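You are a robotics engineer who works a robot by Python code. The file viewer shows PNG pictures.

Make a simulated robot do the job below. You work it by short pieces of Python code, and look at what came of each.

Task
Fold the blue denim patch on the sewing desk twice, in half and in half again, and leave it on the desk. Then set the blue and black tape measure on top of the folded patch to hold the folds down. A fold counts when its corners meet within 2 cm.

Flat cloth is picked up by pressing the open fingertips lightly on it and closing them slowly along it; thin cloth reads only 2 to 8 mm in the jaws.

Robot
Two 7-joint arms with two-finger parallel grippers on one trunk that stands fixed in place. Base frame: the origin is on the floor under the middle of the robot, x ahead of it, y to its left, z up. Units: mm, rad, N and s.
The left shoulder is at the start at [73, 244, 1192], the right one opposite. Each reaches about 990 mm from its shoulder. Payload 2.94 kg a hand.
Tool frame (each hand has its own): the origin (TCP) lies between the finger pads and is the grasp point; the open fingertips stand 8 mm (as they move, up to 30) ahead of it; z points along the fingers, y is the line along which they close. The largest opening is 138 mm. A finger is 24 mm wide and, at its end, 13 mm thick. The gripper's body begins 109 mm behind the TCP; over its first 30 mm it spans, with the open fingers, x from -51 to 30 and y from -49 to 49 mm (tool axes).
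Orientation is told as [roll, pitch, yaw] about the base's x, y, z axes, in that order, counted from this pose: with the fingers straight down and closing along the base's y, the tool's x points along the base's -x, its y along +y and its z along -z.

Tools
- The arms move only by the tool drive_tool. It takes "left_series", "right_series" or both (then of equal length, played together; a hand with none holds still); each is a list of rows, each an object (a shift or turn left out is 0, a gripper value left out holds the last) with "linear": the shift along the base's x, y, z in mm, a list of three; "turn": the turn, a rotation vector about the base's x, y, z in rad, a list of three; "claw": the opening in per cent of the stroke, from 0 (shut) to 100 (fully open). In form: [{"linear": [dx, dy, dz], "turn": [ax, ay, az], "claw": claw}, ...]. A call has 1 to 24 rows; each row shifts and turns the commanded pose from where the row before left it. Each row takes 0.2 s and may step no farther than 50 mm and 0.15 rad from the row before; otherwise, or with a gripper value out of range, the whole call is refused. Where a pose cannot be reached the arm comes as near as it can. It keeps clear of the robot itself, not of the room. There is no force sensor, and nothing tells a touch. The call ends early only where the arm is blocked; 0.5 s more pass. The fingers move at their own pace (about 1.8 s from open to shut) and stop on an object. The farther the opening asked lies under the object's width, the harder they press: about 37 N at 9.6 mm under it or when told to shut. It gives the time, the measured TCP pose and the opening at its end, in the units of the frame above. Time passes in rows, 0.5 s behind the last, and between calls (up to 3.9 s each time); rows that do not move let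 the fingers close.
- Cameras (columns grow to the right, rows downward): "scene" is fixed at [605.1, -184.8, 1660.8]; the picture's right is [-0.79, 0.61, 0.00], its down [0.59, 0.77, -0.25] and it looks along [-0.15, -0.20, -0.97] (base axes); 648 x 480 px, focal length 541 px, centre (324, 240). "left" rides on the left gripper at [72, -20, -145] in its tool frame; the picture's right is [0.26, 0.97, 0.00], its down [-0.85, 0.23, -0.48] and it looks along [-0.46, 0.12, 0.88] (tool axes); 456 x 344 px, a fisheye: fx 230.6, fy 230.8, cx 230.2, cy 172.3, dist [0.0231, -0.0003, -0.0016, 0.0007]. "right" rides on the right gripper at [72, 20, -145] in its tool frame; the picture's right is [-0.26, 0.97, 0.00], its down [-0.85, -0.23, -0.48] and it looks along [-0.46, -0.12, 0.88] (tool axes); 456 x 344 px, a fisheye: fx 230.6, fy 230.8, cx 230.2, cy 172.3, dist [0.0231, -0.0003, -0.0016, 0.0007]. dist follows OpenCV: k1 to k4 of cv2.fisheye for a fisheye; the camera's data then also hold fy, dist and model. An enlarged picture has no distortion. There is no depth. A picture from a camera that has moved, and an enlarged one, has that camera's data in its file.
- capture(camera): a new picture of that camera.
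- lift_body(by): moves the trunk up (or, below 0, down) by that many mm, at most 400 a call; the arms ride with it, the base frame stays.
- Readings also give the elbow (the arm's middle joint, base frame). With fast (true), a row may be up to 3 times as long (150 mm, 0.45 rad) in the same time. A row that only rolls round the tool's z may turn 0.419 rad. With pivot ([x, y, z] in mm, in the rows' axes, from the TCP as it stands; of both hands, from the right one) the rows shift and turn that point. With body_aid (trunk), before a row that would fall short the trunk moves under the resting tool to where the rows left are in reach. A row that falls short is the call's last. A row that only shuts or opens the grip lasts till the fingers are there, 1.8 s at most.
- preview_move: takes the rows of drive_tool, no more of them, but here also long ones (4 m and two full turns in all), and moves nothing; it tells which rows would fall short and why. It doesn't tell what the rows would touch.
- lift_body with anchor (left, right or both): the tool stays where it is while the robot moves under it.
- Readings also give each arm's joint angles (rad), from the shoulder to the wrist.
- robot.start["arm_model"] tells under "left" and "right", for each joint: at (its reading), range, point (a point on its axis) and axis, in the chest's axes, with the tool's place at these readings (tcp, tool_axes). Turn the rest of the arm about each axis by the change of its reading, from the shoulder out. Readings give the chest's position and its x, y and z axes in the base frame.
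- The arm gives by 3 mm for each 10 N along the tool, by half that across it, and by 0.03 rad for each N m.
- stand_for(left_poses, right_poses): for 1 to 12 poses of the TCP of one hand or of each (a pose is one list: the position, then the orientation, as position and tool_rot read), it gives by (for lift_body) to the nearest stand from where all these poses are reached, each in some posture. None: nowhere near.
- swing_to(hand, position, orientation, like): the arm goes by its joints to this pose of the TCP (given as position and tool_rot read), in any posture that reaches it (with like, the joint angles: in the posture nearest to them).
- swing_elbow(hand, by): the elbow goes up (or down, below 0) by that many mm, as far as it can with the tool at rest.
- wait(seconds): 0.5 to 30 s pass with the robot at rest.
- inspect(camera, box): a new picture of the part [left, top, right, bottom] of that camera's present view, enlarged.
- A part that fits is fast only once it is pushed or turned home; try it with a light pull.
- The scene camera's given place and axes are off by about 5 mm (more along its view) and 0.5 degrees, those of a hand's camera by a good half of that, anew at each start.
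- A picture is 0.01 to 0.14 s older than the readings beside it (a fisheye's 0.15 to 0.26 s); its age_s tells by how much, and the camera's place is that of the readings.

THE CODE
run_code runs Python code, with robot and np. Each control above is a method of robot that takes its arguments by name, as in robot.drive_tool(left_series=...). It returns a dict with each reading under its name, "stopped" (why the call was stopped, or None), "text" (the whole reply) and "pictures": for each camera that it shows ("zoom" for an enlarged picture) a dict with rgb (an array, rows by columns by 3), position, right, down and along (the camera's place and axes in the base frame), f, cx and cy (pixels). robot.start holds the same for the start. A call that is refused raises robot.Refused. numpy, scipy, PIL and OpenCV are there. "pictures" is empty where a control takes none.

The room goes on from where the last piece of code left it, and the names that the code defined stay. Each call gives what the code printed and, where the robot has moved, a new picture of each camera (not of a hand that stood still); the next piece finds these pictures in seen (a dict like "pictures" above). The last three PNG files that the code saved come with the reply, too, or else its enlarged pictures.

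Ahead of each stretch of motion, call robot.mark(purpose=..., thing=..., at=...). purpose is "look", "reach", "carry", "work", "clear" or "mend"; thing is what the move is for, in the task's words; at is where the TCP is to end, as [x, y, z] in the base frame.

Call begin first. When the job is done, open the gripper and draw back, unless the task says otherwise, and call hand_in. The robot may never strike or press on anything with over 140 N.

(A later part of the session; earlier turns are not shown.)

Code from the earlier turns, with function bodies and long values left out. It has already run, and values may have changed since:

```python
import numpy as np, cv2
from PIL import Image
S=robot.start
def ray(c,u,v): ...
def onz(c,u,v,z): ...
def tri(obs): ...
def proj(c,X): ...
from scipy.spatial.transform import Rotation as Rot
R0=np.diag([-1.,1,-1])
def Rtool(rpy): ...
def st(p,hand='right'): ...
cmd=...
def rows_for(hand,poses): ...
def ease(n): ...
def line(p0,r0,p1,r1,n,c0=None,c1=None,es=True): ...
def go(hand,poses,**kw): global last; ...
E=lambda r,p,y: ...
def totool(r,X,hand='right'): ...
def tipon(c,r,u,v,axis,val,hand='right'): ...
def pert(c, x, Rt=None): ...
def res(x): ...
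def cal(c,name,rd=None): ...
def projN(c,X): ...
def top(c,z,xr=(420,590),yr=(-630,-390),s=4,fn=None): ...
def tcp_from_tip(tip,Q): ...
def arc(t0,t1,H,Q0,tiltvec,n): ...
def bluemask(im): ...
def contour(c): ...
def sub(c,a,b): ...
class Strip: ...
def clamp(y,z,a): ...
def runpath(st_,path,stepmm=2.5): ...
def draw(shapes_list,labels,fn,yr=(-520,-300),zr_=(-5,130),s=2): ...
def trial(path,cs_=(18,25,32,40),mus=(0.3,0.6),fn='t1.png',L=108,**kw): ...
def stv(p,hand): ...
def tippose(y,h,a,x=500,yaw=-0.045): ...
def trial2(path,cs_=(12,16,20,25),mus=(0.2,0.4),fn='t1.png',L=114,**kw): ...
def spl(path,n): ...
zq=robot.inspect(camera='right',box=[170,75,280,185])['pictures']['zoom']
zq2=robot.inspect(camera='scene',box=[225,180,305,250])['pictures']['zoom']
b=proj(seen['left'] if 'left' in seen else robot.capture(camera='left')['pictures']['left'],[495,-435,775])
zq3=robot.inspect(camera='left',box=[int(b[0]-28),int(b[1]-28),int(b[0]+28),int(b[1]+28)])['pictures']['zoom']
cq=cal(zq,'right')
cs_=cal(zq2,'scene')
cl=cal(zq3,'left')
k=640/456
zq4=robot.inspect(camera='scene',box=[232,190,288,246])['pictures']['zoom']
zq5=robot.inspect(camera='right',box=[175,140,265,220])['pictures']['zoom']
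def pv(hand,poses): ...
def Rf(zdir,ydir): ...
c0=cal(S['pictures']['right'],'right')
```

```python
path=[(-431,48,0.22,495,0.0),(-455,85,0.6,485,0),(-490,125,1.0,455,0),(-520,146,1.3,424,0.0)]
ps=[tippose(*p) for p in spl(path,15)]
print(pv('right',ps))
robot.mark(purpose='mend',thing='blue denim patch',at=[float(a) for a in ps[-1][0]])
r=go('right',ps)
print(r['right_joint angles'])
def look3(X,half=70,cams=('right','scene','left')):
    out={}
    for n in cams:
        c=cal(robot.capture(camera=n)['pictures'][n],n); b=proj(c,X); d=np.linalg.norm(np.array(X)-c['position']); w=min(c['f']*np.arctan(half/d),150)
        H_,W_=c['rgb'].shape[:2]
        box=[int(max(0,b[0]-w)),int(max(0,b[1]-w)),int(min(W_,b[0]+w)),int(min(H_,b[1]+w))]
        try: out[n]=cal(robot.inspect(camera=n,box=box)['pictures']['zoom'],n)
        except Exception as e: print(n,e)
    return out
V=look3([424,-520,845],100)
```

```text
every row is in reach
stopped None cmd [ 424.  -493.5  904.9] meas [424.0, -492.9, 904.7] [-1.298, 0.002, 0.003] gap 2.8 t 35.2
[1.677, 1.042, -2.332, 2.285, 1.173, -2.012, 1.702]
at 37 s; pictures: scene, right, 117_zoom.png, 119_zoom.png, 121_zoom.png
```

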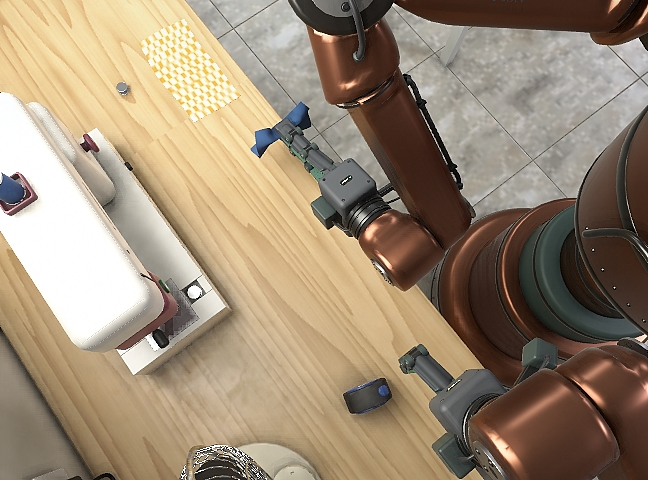

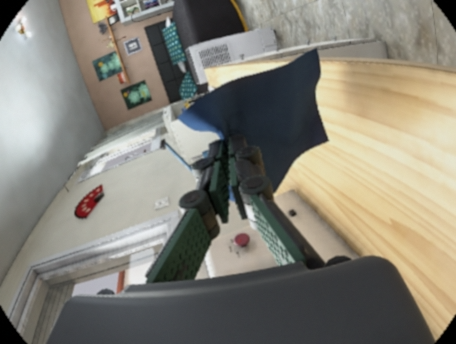

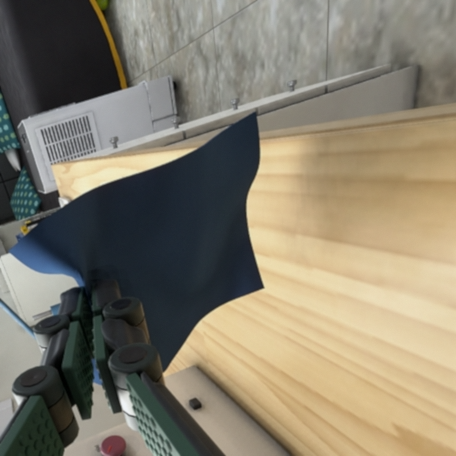

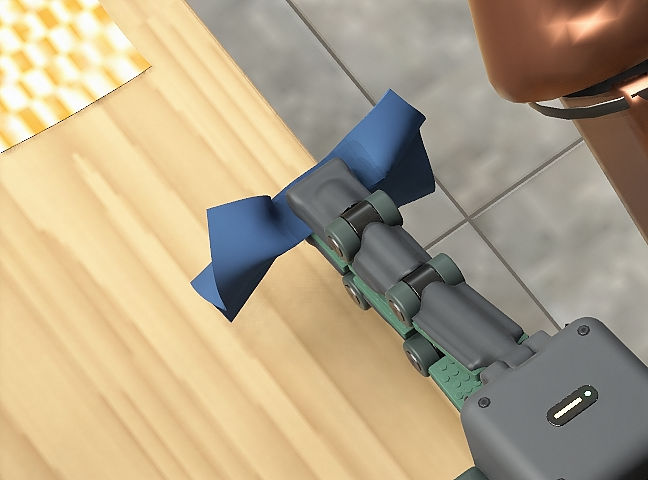

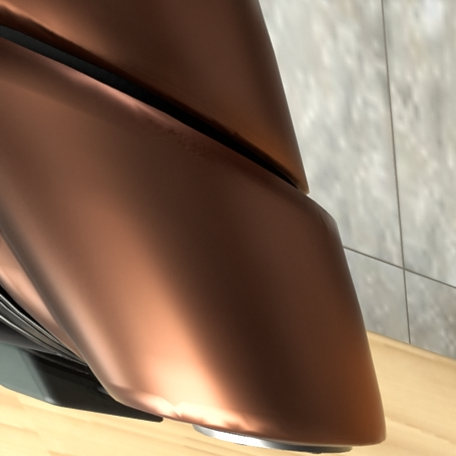

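```python
print('near low',tri([(V['right'],257,112),(V['scene'],435,191)]))
print('far low',tri([(V['right'],264,288),(V['scene'],231,322)]))
print('kink',tri([(V['right'],203,318),(V['scene'],191,283)]))
print('near ear',tri([(V['right'],10,251),(V['scene'],390,89)]))
z=robot.inspect(camera='right',box=[170,35,345,210])['pictures']['zoom']
im=(np.clip(z['rgb']/255.*2.5,0,1)**0.8*255).astype(np.uint8); Image.fromarray(cv2.resize(im,None,fx=1.7,fy=1.7)).save('t1.png')
z=robot.inspect(camera='scene',box=[243,95,323,165])['pictures']['zoom']; Image.fromarray(z['rgb']).save('t2.png')
```

```text
near low (array([ 361.9, -533. ,  789. ]), [2.1, 2.1])
far low (array([ 465.7, -541.1,  782.8]), [0.2, 0.2])
kink (array([ 475.1, -548.5,  824.3]), [0.5, 0.5])
near ear (array([ 387. , -521.4,  927.7]), [0.3, 0.3])
at 37 s; pictures: t1.png, t2.png
```

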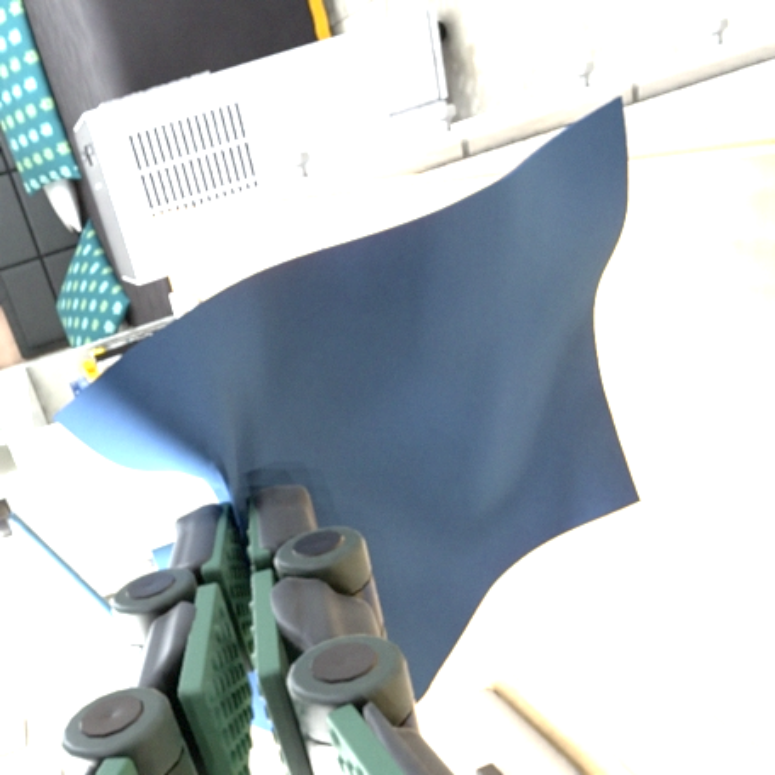

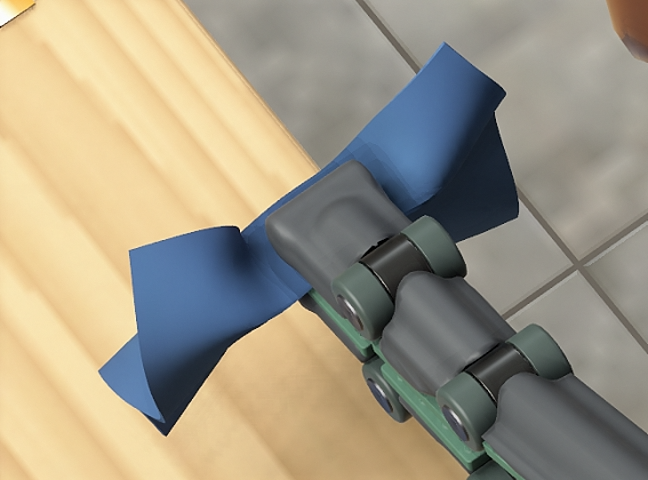

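```python
path=[(-520,146,1.3,424,0),(-519,126,1.3,426,0),(-508,113,1.3,427,0),(-478,105,1.3,427,0),(-450,93,1.28,427,0),(-432,78,1.22,427,0),(-422,62,1.12,427,0.0)]
ps=[tippose(*p) for p in spl(path,17)]
t_=pv('right',ps);print(t_)
if t_.startswith('every'):
    robot.mark(purpose='work',thing='blue denim patch',at=[float(a) for a in ps[-1][0]])
    r=go('right',ps)
    print(r['right_joint angles'])
    V=look3([420,-455,785],95)
```

```text
every row is in reach
stopped None cmd [ 427.  -397.2  825.5] meas [427.6, -394.6, 826.1] [-1.124, 0.0, -0.005] gap 2.8 t 40.6
[1.646, 0.789, -2.258, 2.196, 1.339, -1.829, 1.833]
at 41 s; pictures: scene, right, 128_zoom.png, 130_zoom.png, 132_zoom.png
```

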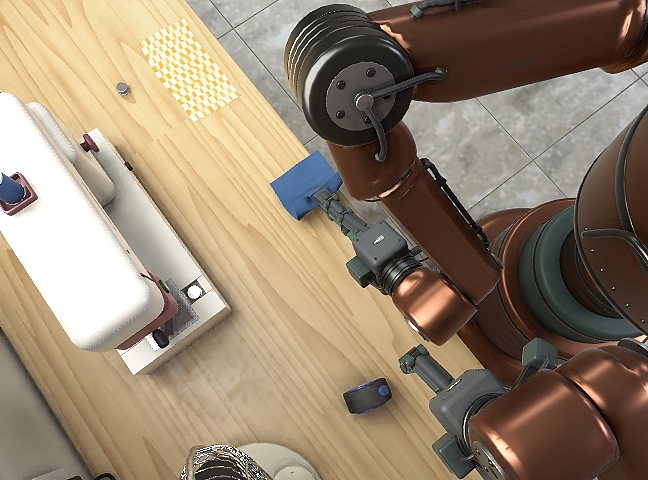

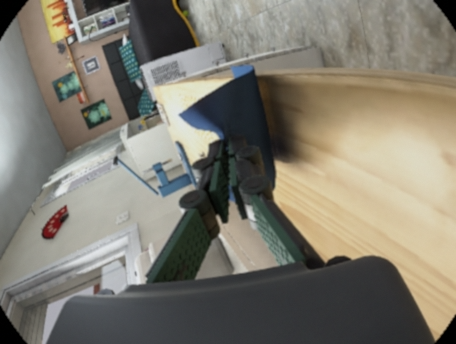

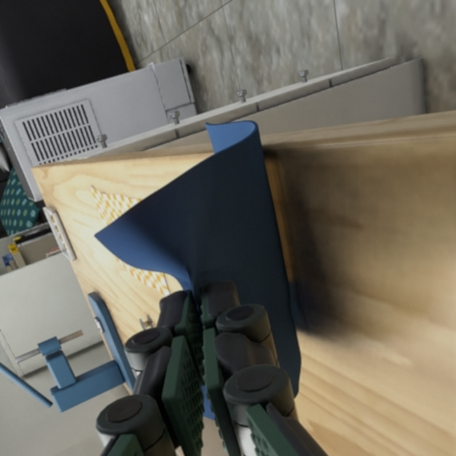

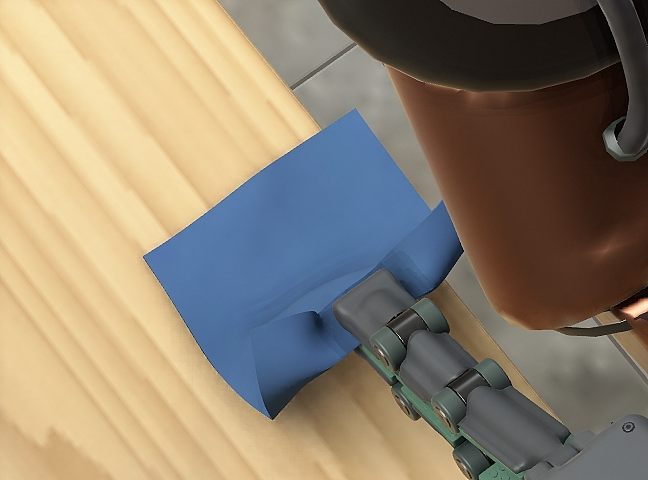

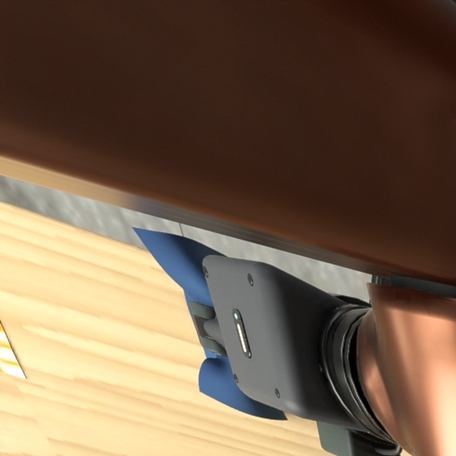

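```python
print(onz(V['scene'],356,108,751),onz(V['scene'],143,257,751),tri([(V['scene'],356,108),(V['right'],206,125)]))
top(V['scene'],751,xr=(340,500),yr=(-540,-370),fn='t1.png')
print('ear near',tri([(V['right'],94,236),(V['left'],133,228)]),'ear far',tri([(V['scene'],251,331),(V['left'],199,391)]))
# model from the present state on
pre=[(-519,126,1.3),(-508,113,1.3),(-478,105,1.3),(-450,93,1.28),(-432,78,1.22),(-420,62,1.12)]
def trial3(pre,path,cs_=(14,20,25),mus=(0.2,0.4),L=107):
    SL=[];lb=[]
    for c in cs_:
        for mu in mus:
            s_=Strip(L,c,mu); s_.th[:]=-1.5; s_.P=s_.pts(s_.th,np.array(clamp(*pre[0])[0])); s_.Nf=np.zeros(s_.N); s_.step(*clamp(*pre[0]))
            a=runpath(s_,pre); e0=s_.P[-1,0]; sh=[a[-1]]+runpath(s_,[pre[-1]]+path); SL.append(sh); lb.append(f'c={c} mu={mu} edge {e0:.0f}>{s_.P[-1,0]:.0f} edge-tip={s_.P[-1,0]-path[-1][0]:.0f}')
    draw(SL,lb,'t2.png',yr=(-540,-340),zr_=(-5,90))
trial3(pre,[(-424,50,0.85),(-434,38,0.5),(-446,26,0.2),(-456,15,0.0)])
```

```text
[ 367.1 -505.9  751. ] [ 475.7 -506.6  751. ] (array([ 367.9, -504.8,  754.3]), [0.1, 0.1])
ear near (array([ 386.2, -420.7,  842.9]), [1.0, 1.0]) ear far (array([ 471.8, -431.8,  826.9]), [0.2, 0.2])
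at 41 s; pictures: t1.png, t2.png
```

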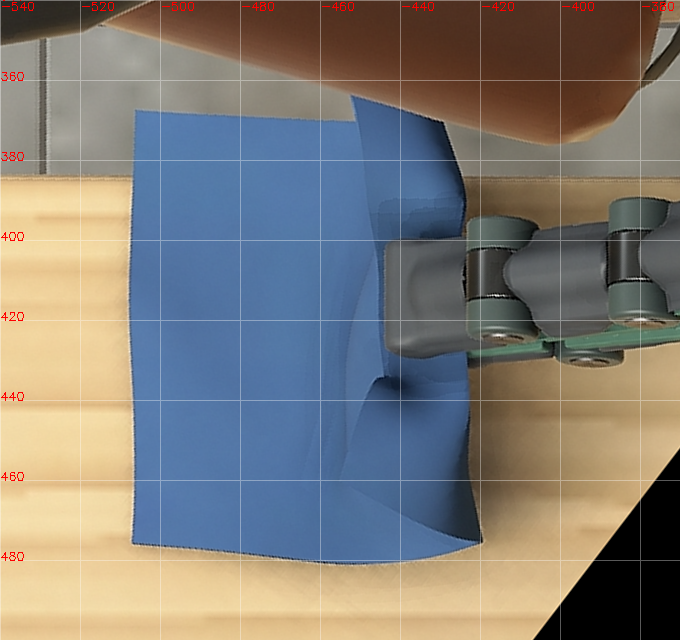

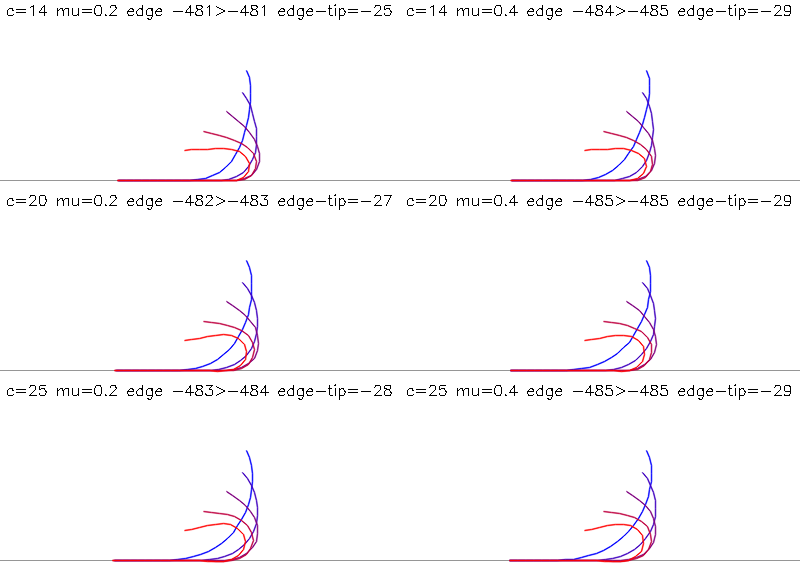

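```python
path=[(-422,62,1.12,427,0),(-428,50,0.88,425,0),(-440,37,0.55,423,0),(-454,24,0.22,421.5,0.01),(-464,13,0.0,421,0.02)]
ps=[tippose(*p) for p in spl(path,14)]
t_=pv('right',ps);print(t_)
if t_.startswith('every'):
    robot.mark(purpose='work',thing='blue denim patch',at=[float(a) for a in ps[-1][0]])
    r=go('right',ps)
    print(r['right_joint angles'])
    V=look3([420,-465,760],80)
```

```text
every row is in reach
stopped None cmd [ 421. -464.  792.] meas [420.9, -463.0, 790.4] [-0.003, 0.004, 0.018] gap 2.8 t 44.1
[1.611, 1.674, -2.157, 2.224, 1.37, -0.855, 0.836]
at 44 s; pictures: scene, right, 137_zoom.png, 139_zoom.png, 141_zoom.png
```

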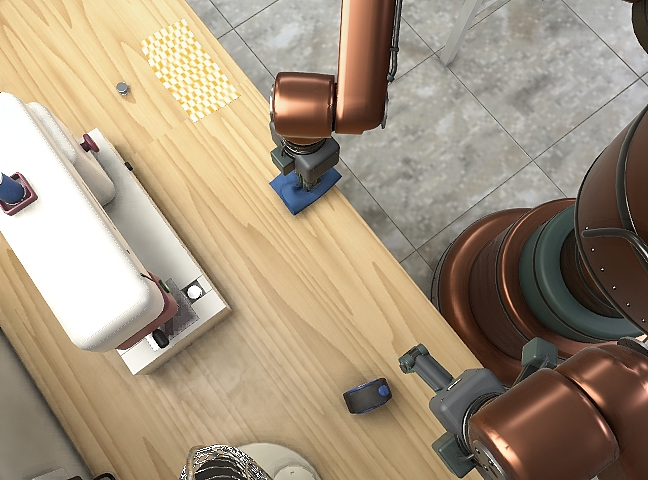

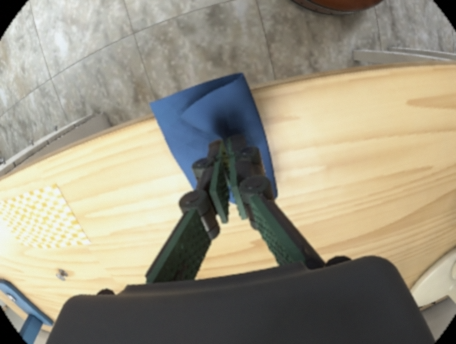

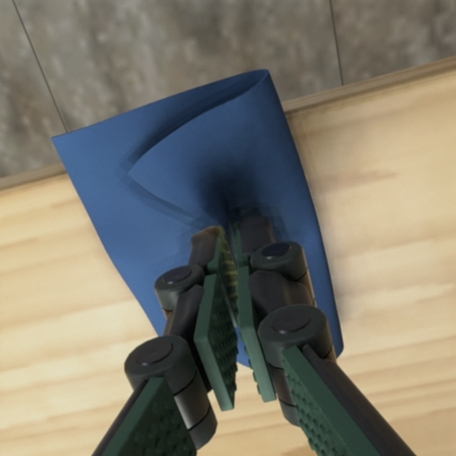

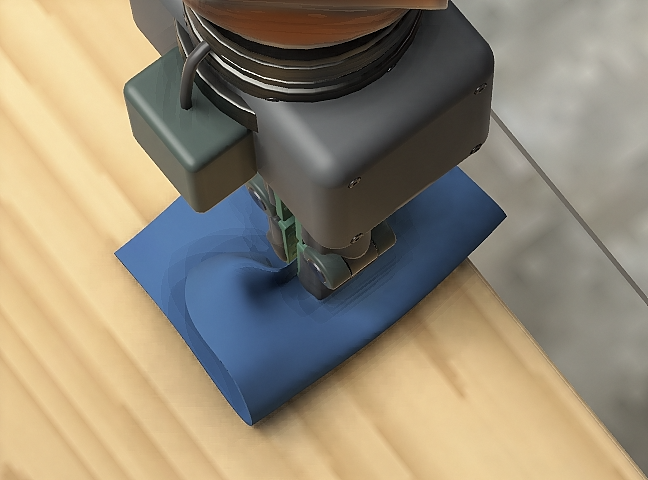

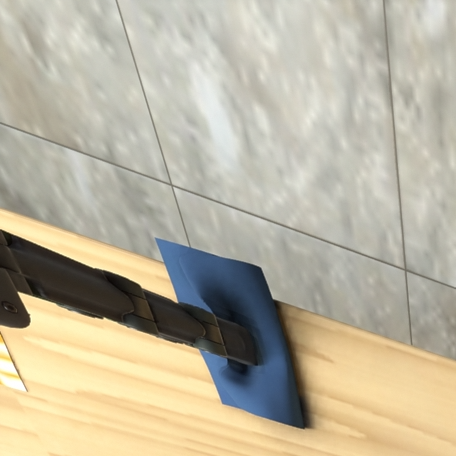

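```python
print('low near',tri([(V['right'],52,137),(V['left'],155,237)]))
print('low far',tri([(V['scene'],114,253),(V['left'],222,403)]))
print('crease near',tri([(V['right'],268,69),(V['scene'],507,215),(V['left'],261,267)]))
print('crease far',tri([(V['scene'],250,426),(V['left'],304,428)]))
print('ear near',tri([(V['right'],128,173),(V['left'],178,262)]))
top(V['scene'],755,xr=(340,500),yr=(-540,-390),fn='t1.png')
```

```text
low near (array([ 367.9, -519.8,  747.6]), [0.3, 0.3])
low far (array([ 475.4, -510.3,  745.8]), [0.3, 0.3])
crease near (array([ 364.7, -438.2,  752.2]), [0.7, 0.7, 0.7])
crease far (array([ 476. , -432.6,  751.3]), [0.6, 0.6])
ear near (array([ 382.7, -492.1,  763. ]), [2.1, 2.1])
at 44 s; pictures: t1.png
```

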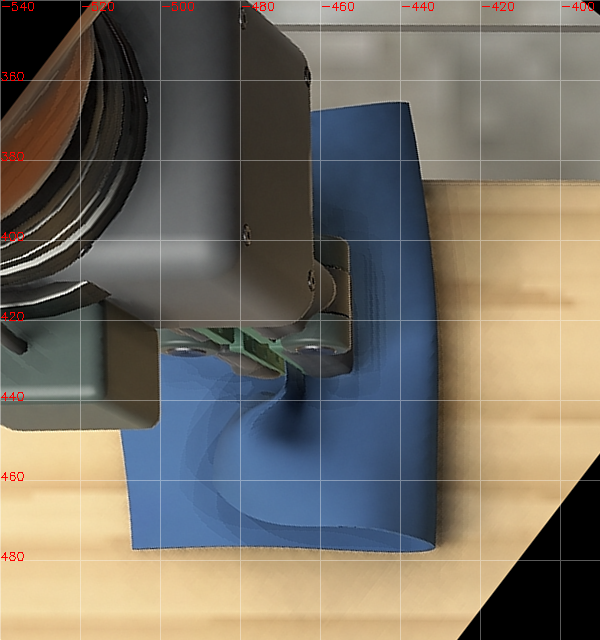

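```python
def tp(y,h,a,x,yaw,c):
    p=tippose(y,h,a,x,yaw); return (p[0],p[1],c)
robot.mark(purpose='work',thing='blue denim patch',at=[421,-467,788])
ps=[tp(-465.5,11,0,421,0.045,None),tp(-467,9,0,421,0.07,None)]
r=go('right',ps)
robot.mark(purpose='clear',thing='blue denim patch',at=[405,-485,835])
ps=[tp(-467.5,9.2,0,421,0.07,9),tp(-471,9.4,0,421,0.07,16),tp(-476,9.6,0,421,0.07,23),tp(-481,10,0,421.5,0.07,30),tp(-485,11,0,422,0.07,36),tp(-487,14,0,422,0.07,38),tp(-487,22,0,421,0.07,None),tp(-486,36,0,417,0.07,None),tp(-485,49,0,411,0.07,None),tp(-485,56,0,405,0.07,None)]
r=go('right',ps)
V=look3([420,-472,757],80)
```

```text
stopped None cmd [ 421. -467.  788.] meas [421.2, -466.0, 787.8] [0.0, 0.003, 0.071] gap 2.8 t 44.9
stopped None cmd [ 405. -485.  835.] meas [405.5, -483.1, 834.5] [0.001, 0.001, 0.07] gap 52.5 t 47.6
at 48 s; pictures: scene, right, 146_zoom.png, 148_zoom.png, 150_zoom.png
```

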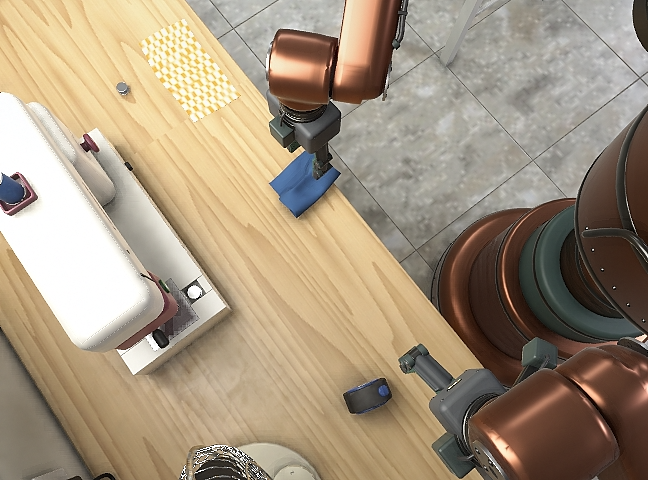

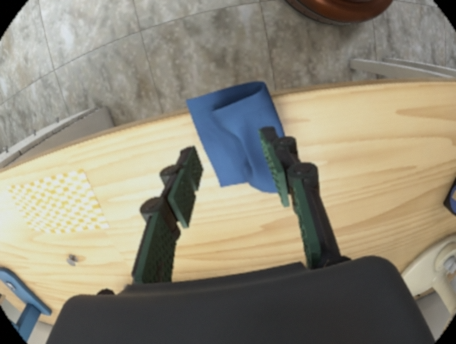

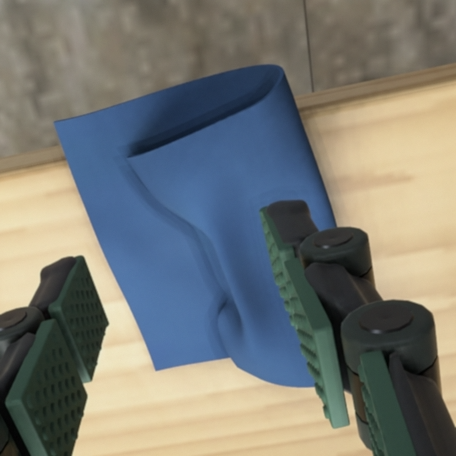

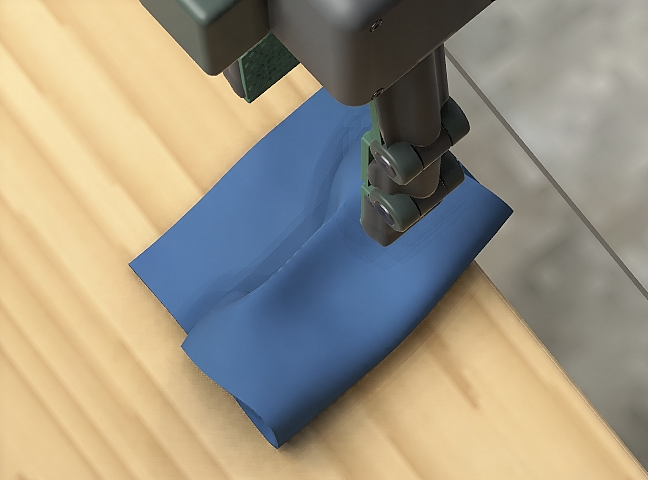

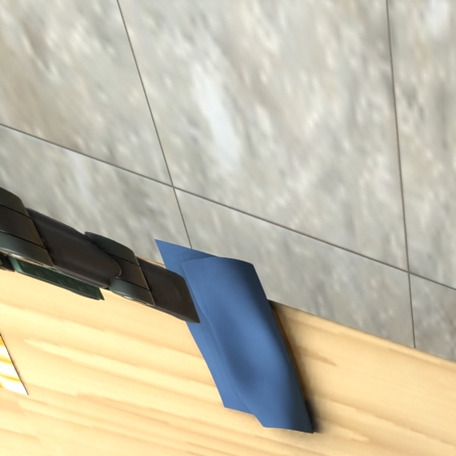

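```python
print('top near',tri([(V['right'],128,157),(V['left'],181,263)]))
print('low near',tri([(V['right'],55,121),(V['left'],155,239)]))
print('low far',tri([(V['right'],156,370),(V['scene'],129,264),(V['left'],224,407)]))
print('crease near',tri([(V['right'],279,66),(V['scene'],513,211),(V['left'],253,264)]))
print('crease far',tri([(V['scene'],278,448),(V['left'],313,432)]))
top(V['scene'],755,xr=(340,500),yr=(-540,-390),fn='t1.png')
A=look3([465,-480,760],35)
Image.fromarray(np.hstack([cv2.resize(A['right']['rgb'],(600,600)),cv2.resize(A['left']['rgb'],(600,600))])).save('t2.png')
Image.fromarray(A['scene']['rgb']).save('t3.png')
```

```text
top near (array([ 380.6, -498.2,  755.7]), [1.9, 1.9])
low near (array([ 367.4, -523.1,  745. ]), [0.4, 0.4])
low far (array([ 475.9, -509.5,  746.8]), [0.5, 0.4, 0.3])
crease near (array([ 363.6, -443.3,  753.7]), [0.5, 0.8, 0.3])
crease far (array([ 474.8, -426.5,  751. ]), [0.3, 0.3])
at 48 s; pictures: t1.png, t2.png, t3.png
```

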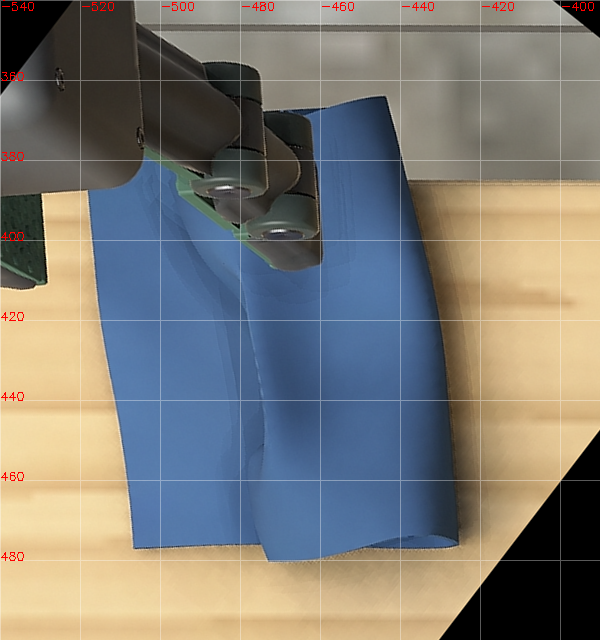

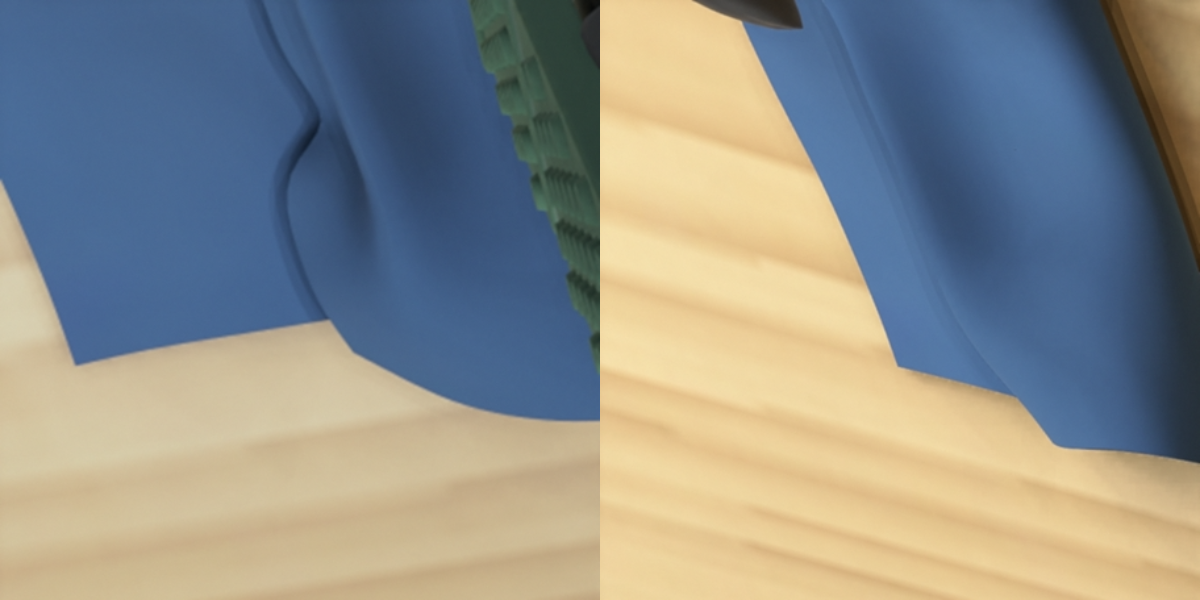

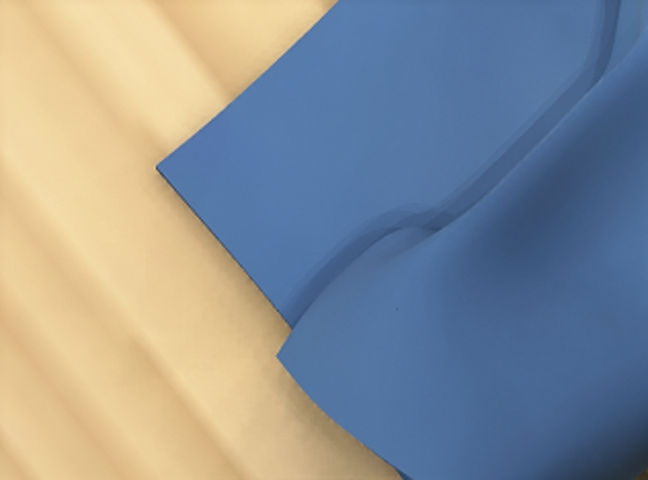

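```python
print('top far',tri([(A['right'],354*456/600,352*456/600),(A['scene'],276,355),(A['left'],455*456/600,445*456/600)]))
def enh(im,k=1.0,lo=2,hi=99.5):
    m=bluemask(im); g=cv2.GaussianBlur(im[...,2].astype('f')+im[...,1],(0,0),0.8); a,b=np.percentile(g[m],[lo,hi])
    o=(np.clip((g-a)/(b-a),0,1)*255).astype(np.uint8); o=np.stack([o]*3,-1); o[~m]=im[~m]//2
    return cv2.resize(o,None,fx=k,fy=k,interpolation=cv2.INTER_CUBIC)
B=look3([425,-475,760],62)
for n,k_ in(('right',2),('scene',1.5),('left',2)): Image.fromarray(enh(B[n]['rgb'],k_)).save(f'{n}.png'); print(n,B[n]['position'])
```

```text
top far (array([ 480.9, -474.8,  749.3]), [0.6, 1.6, 2.0])
right [ 333.5 -469.1  980.5]
scene [ 605.1 -183.3 1658.2]
left [ 436.2  -76.4 1135. ]
at 48 s; pictures: right.png, scene.png, left.png
```

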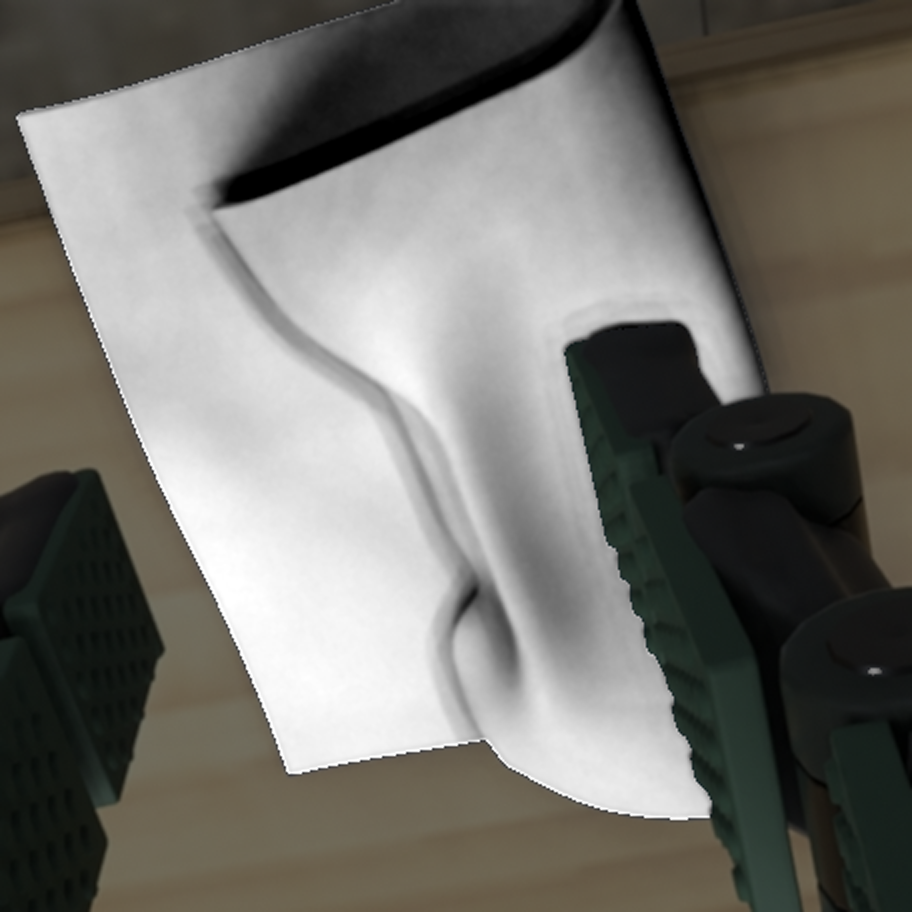

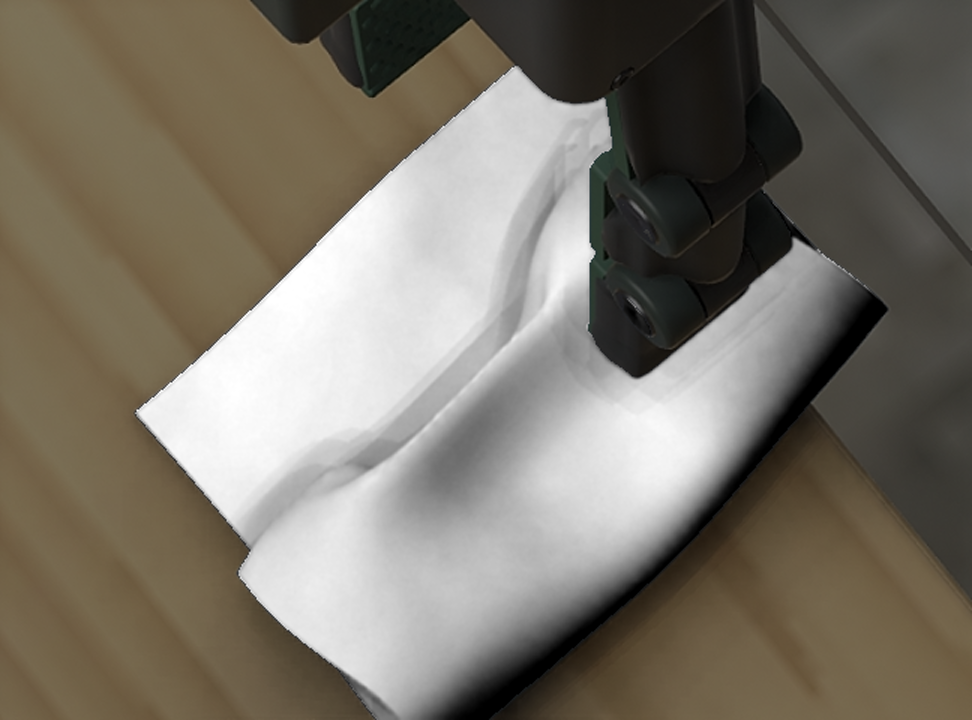

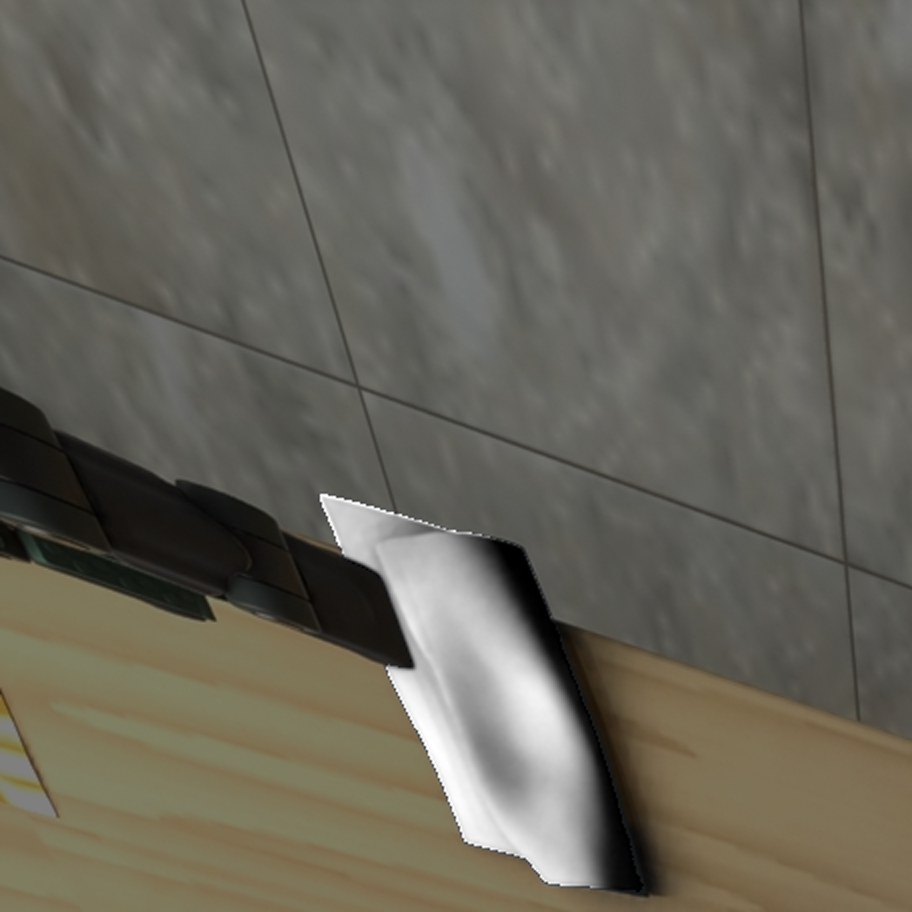

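```python
w=robot.wait(seconds=8)
B2=look3([425,-475,760],62)
for n in B2: print(n,np.abs(B2[n]['rgb'].astype(int)-B[n]['rgb']).mean())
Image.fromarray(np.hstack([enh(B['right']['rgb'],1.3),enh(B2['right']['rgb'],1.3)])).save('t1.png')
Image.fromarray(np.hstack([enh(B['scene']['rgb'],1),enh(B2['scene']['rgb'],1)])).save('t2.png')
print(w['right_position'])
```

```text
right 3.408095119010978
scene 1.5873831875857338
left 13.212409908176875
[405.7, -483.0, 834.4]
at 56 s; pictures: scene, t1.png, t2.png
```

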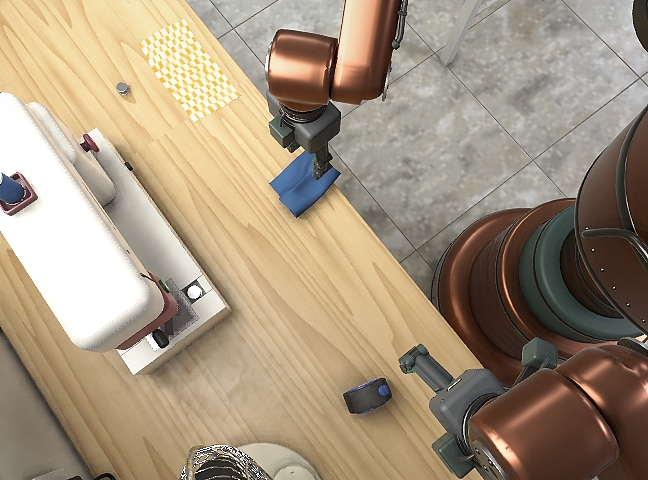

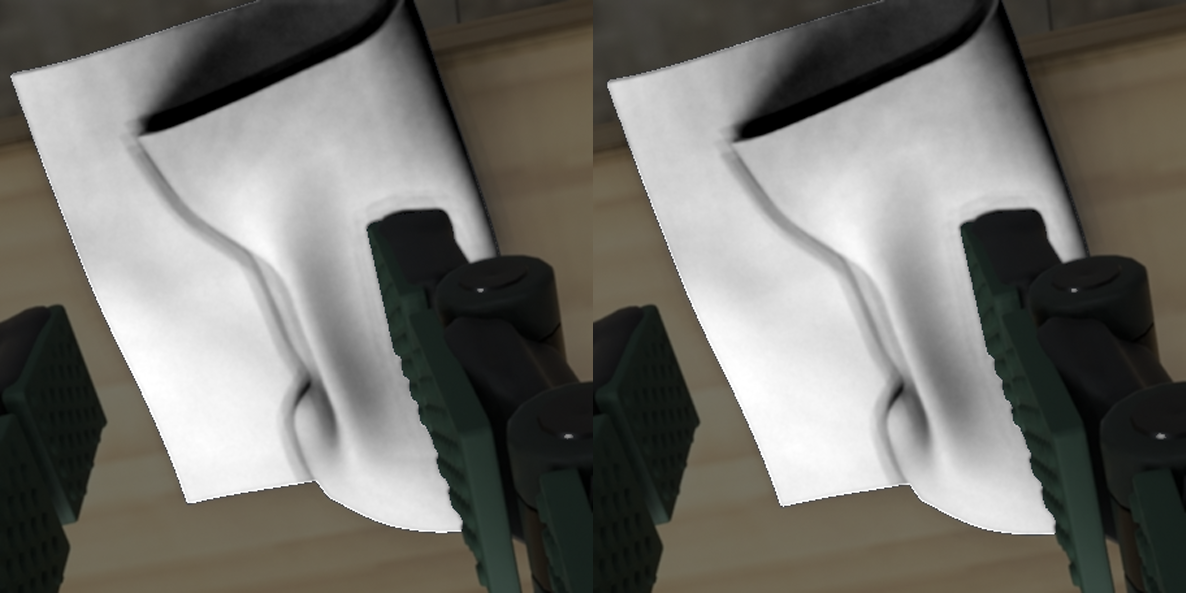

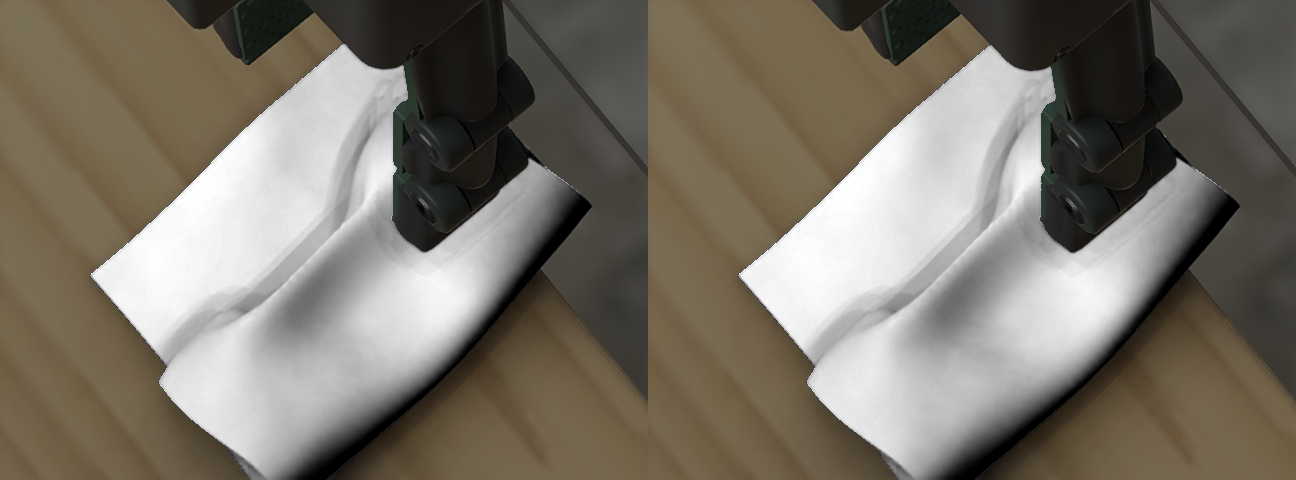

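```python
for u,v in((420,410),(470,520),(510,620),(520,680),(385,392),(470,572),(450,640),(505,762),(218,208)):
    print((u,v),onz(B['right'],u/2,v/2,766),onz(B['right'],u/2,v/2,752))
Q1=E(0,0,np.pi/2+0.12)
ps=line(*cmd['right'],[432,-478,751.5+36+30],Q1,12,38,23)
t_=pv('right',ps);print(t_)
if t_.startswith('every'):
    robot.mark(purpose='mend',thing='blue denim patch',at=[432,-478,817])
    r=go('right',ps)
    print(r['right_joint angles'])
    V=look3([422,-475,757],70)
    for n,k_ in(('right',2),('scene',1.5)): Image.fromarray(enh(V[n]['rgb'],k_)).save(f'{n}.png')
```

```text
(420, 410) [ 411.7 -477.   766. ] [ 416.9 -477.5  752. ]
(470, 520) [ 428.9 -473.1  766. ] [ 435.2 -473.3  752. ]
(510, 620) [ 445.4 -470.1  766. ] [ 452.7 -470.1  752. ]
(520, 680) [ 455.4 -470.2  766. ] [ 463.4 -470.2  752. ]
(385, 392) [ 408.3 -481.1  766. ] [ 413.2 -481.9  752. ]
(470, 572) [ 436.8 -474.4  766. ] [ 443.5 -474.8  752. ]
(450, 640) [ 446.9 -479.   766. ] [ 454.3 -479.7  752. ]
(505, 762) [ 468.9 -474.5  766. ] [ 477.8 -474.9  752. ]
(218, 208) [ 380.2 -497.2  766. ] [ 383.3 -499.1  752. ]
every row is in reach
Traceback (most recent call last):
  File "code38", line 9, in <module>
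    r=go('right',ps)
  File "code6", line 20, in go
    r=robot.drive_tool(**{hand+'_series':rows_for(hand,poses)},**kw)
Refused: row 5 steps farther than a row can; nothing moved
at 56 s; pictures: scene
```

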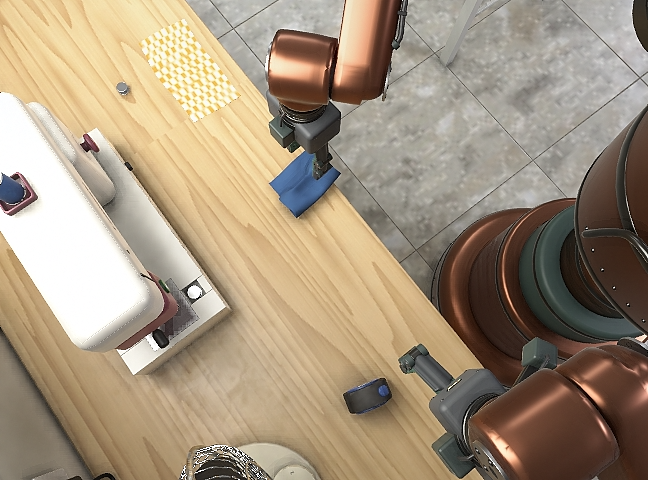

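```python
ps=line(*cmd['right'],[432,-478,751.5+36+30],Q1,14,None,23)
robot.mark(purpose='mend',thing='blue denim patch',at=[432,-478,817])
r=go('right',ps)
print(r['right_joint angles'])
V=look3([422,-475,757],70)
for n,k_ in(('right',2),('scene',1.5)): Image.fromarray(enh(V[n]['rgb'],k_)).save(f'{n}.png')
Image.fromarray(cv2.resize(V['right']['rgb'],None,fx=2,fy=2,interpolation=cv2.INTER_CUBIC)).save('t1.png')
```

```text
stopped None cmd [ 432.  -478.   817.5] meas [432.5, -477.2, 816.6] [0.002, 0.001, 1.695] gap 31.3 t 58.8
[1.599, 1.714, -2.066, 2.197, 1.456, -0.922, -0.93]
at 59 s; pictures: scene, right, right.png, scene.png, t1.png
```

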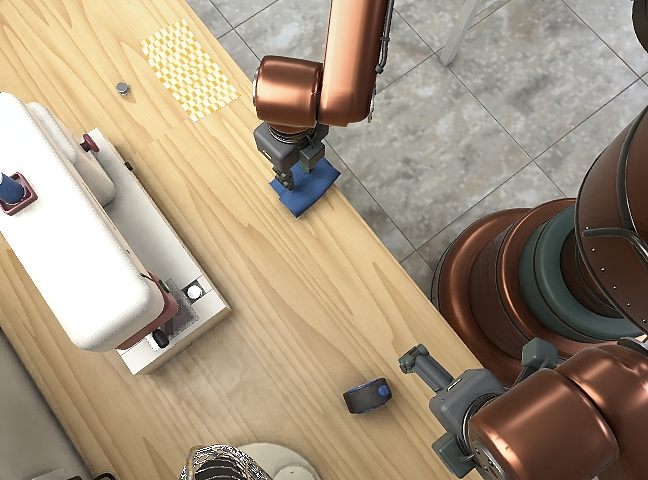

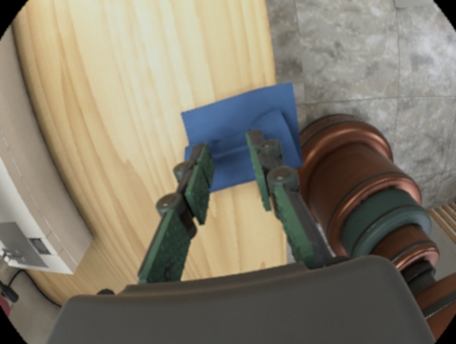

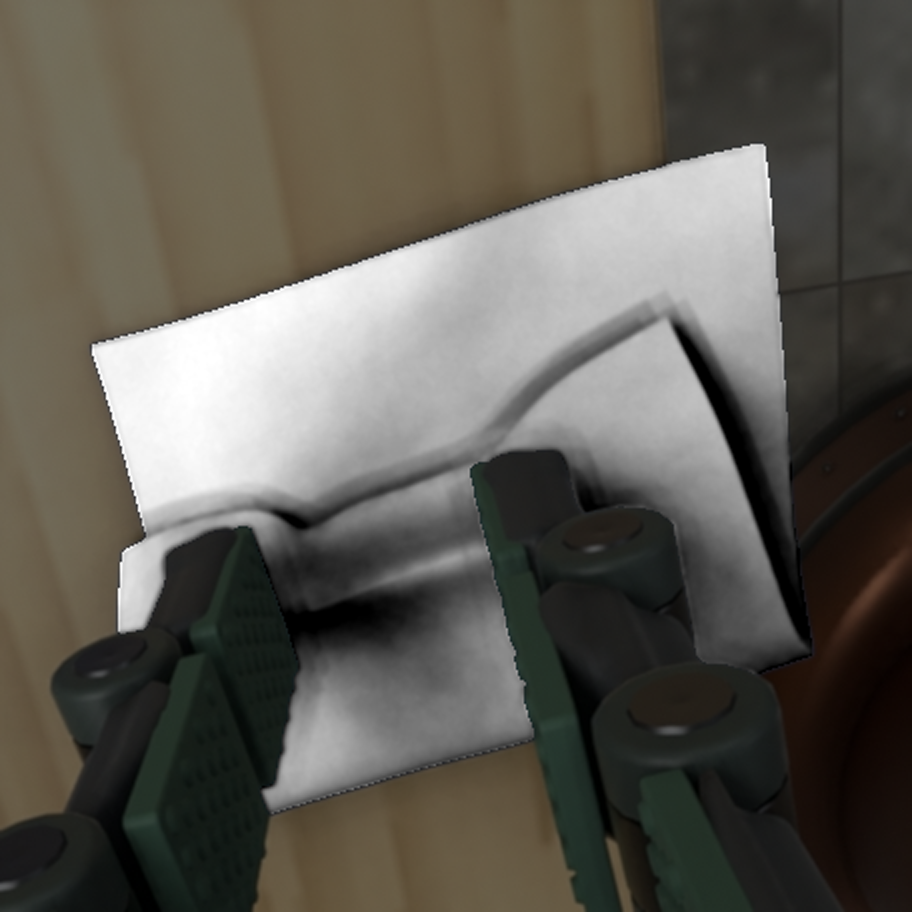

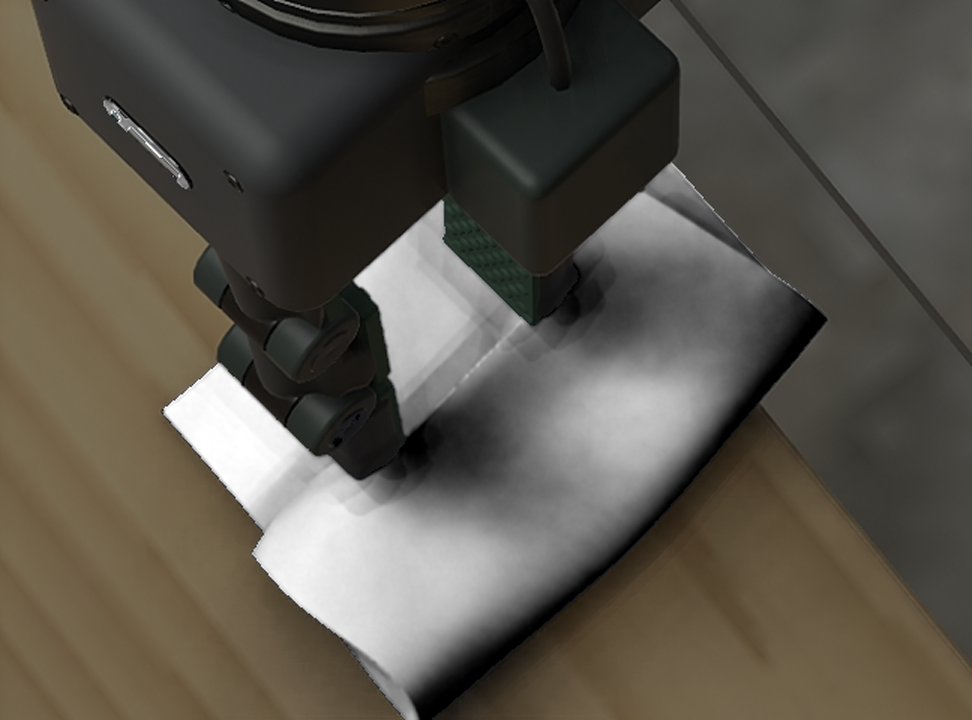

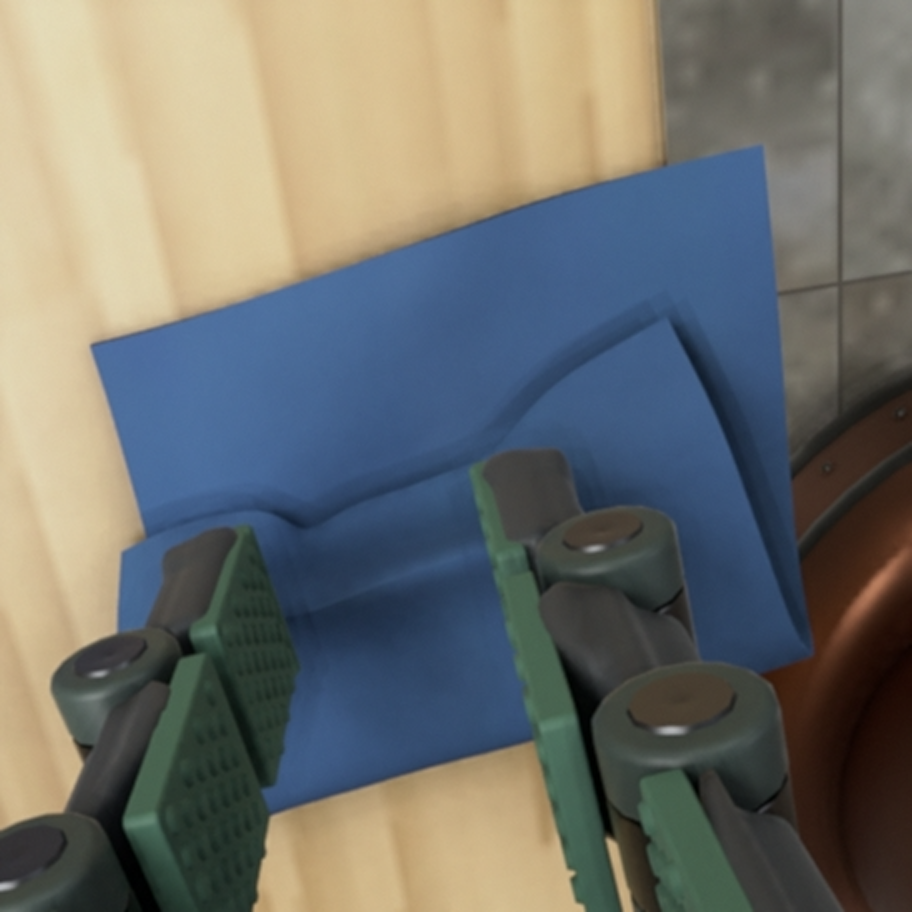

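```python
for nm,a,b in (('near top',(218,208),(668,318)),('notch',(476,574),(305,527)),('crest',(470,520),(400,580)),('crest2',(505,600),(320,607)),('edge',(440,490),(400,490)),('edge2',(392,395),(495,452)),('scoop',(455,640),(240,512)),('far top',(505,762),(122,552)),('low near',(18,116),(764,146)),('low far',(289,773),(92,345))):
    print(nm,tri([(B['right'],a[0]/2,a[1]/2),(V['right'],b[0]/2,b[1]/2)]))
print(tri([(V['right'],668/2,318/2),(V['scene'],643/1.5,192/1.5)]),tri([(V['right'],200,290),(V['scene'],465/1.5,380/1.5)]))
```

```text
near top (array([ 383.7, -497.8,  754.3]), [1.3, 1.3])
notch (array([ 444.6, -472.6,  754.5]), [2.1, 2.1])
crest (array([ 428.1, -470.7,  774.8]), [3.6, 3.6])
crest2 (array([ 440.9, -468. ,  774.8]), [3.7, 3.7])
edge (array([ 428.9, -476.1,  755.4]), [0.9, 0.9])
edge2 (array([ 413. , -480.4,  756. ]), [0.7, 0.7])
scoop (array([ 454.5, -477.4,  755.9]), [2.3, 2.3])
far top (array([ 475.2, -473.7,  758.5]), [1.6, 1.6])
low near (array([ 367.7, -520.7,  751.7]), [1.9, 1.9])
low far (array([ 472.1, -507.3,  756.3]), [1.9, 1.9])
(array([ 376.9, -492. ,  738.5]), [4.9, 4.9]) (array([ 430.9, -469. ,  776.9]), [0.3, 0.3])
at 59 s; pictures: none, as the robot has not moved
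```

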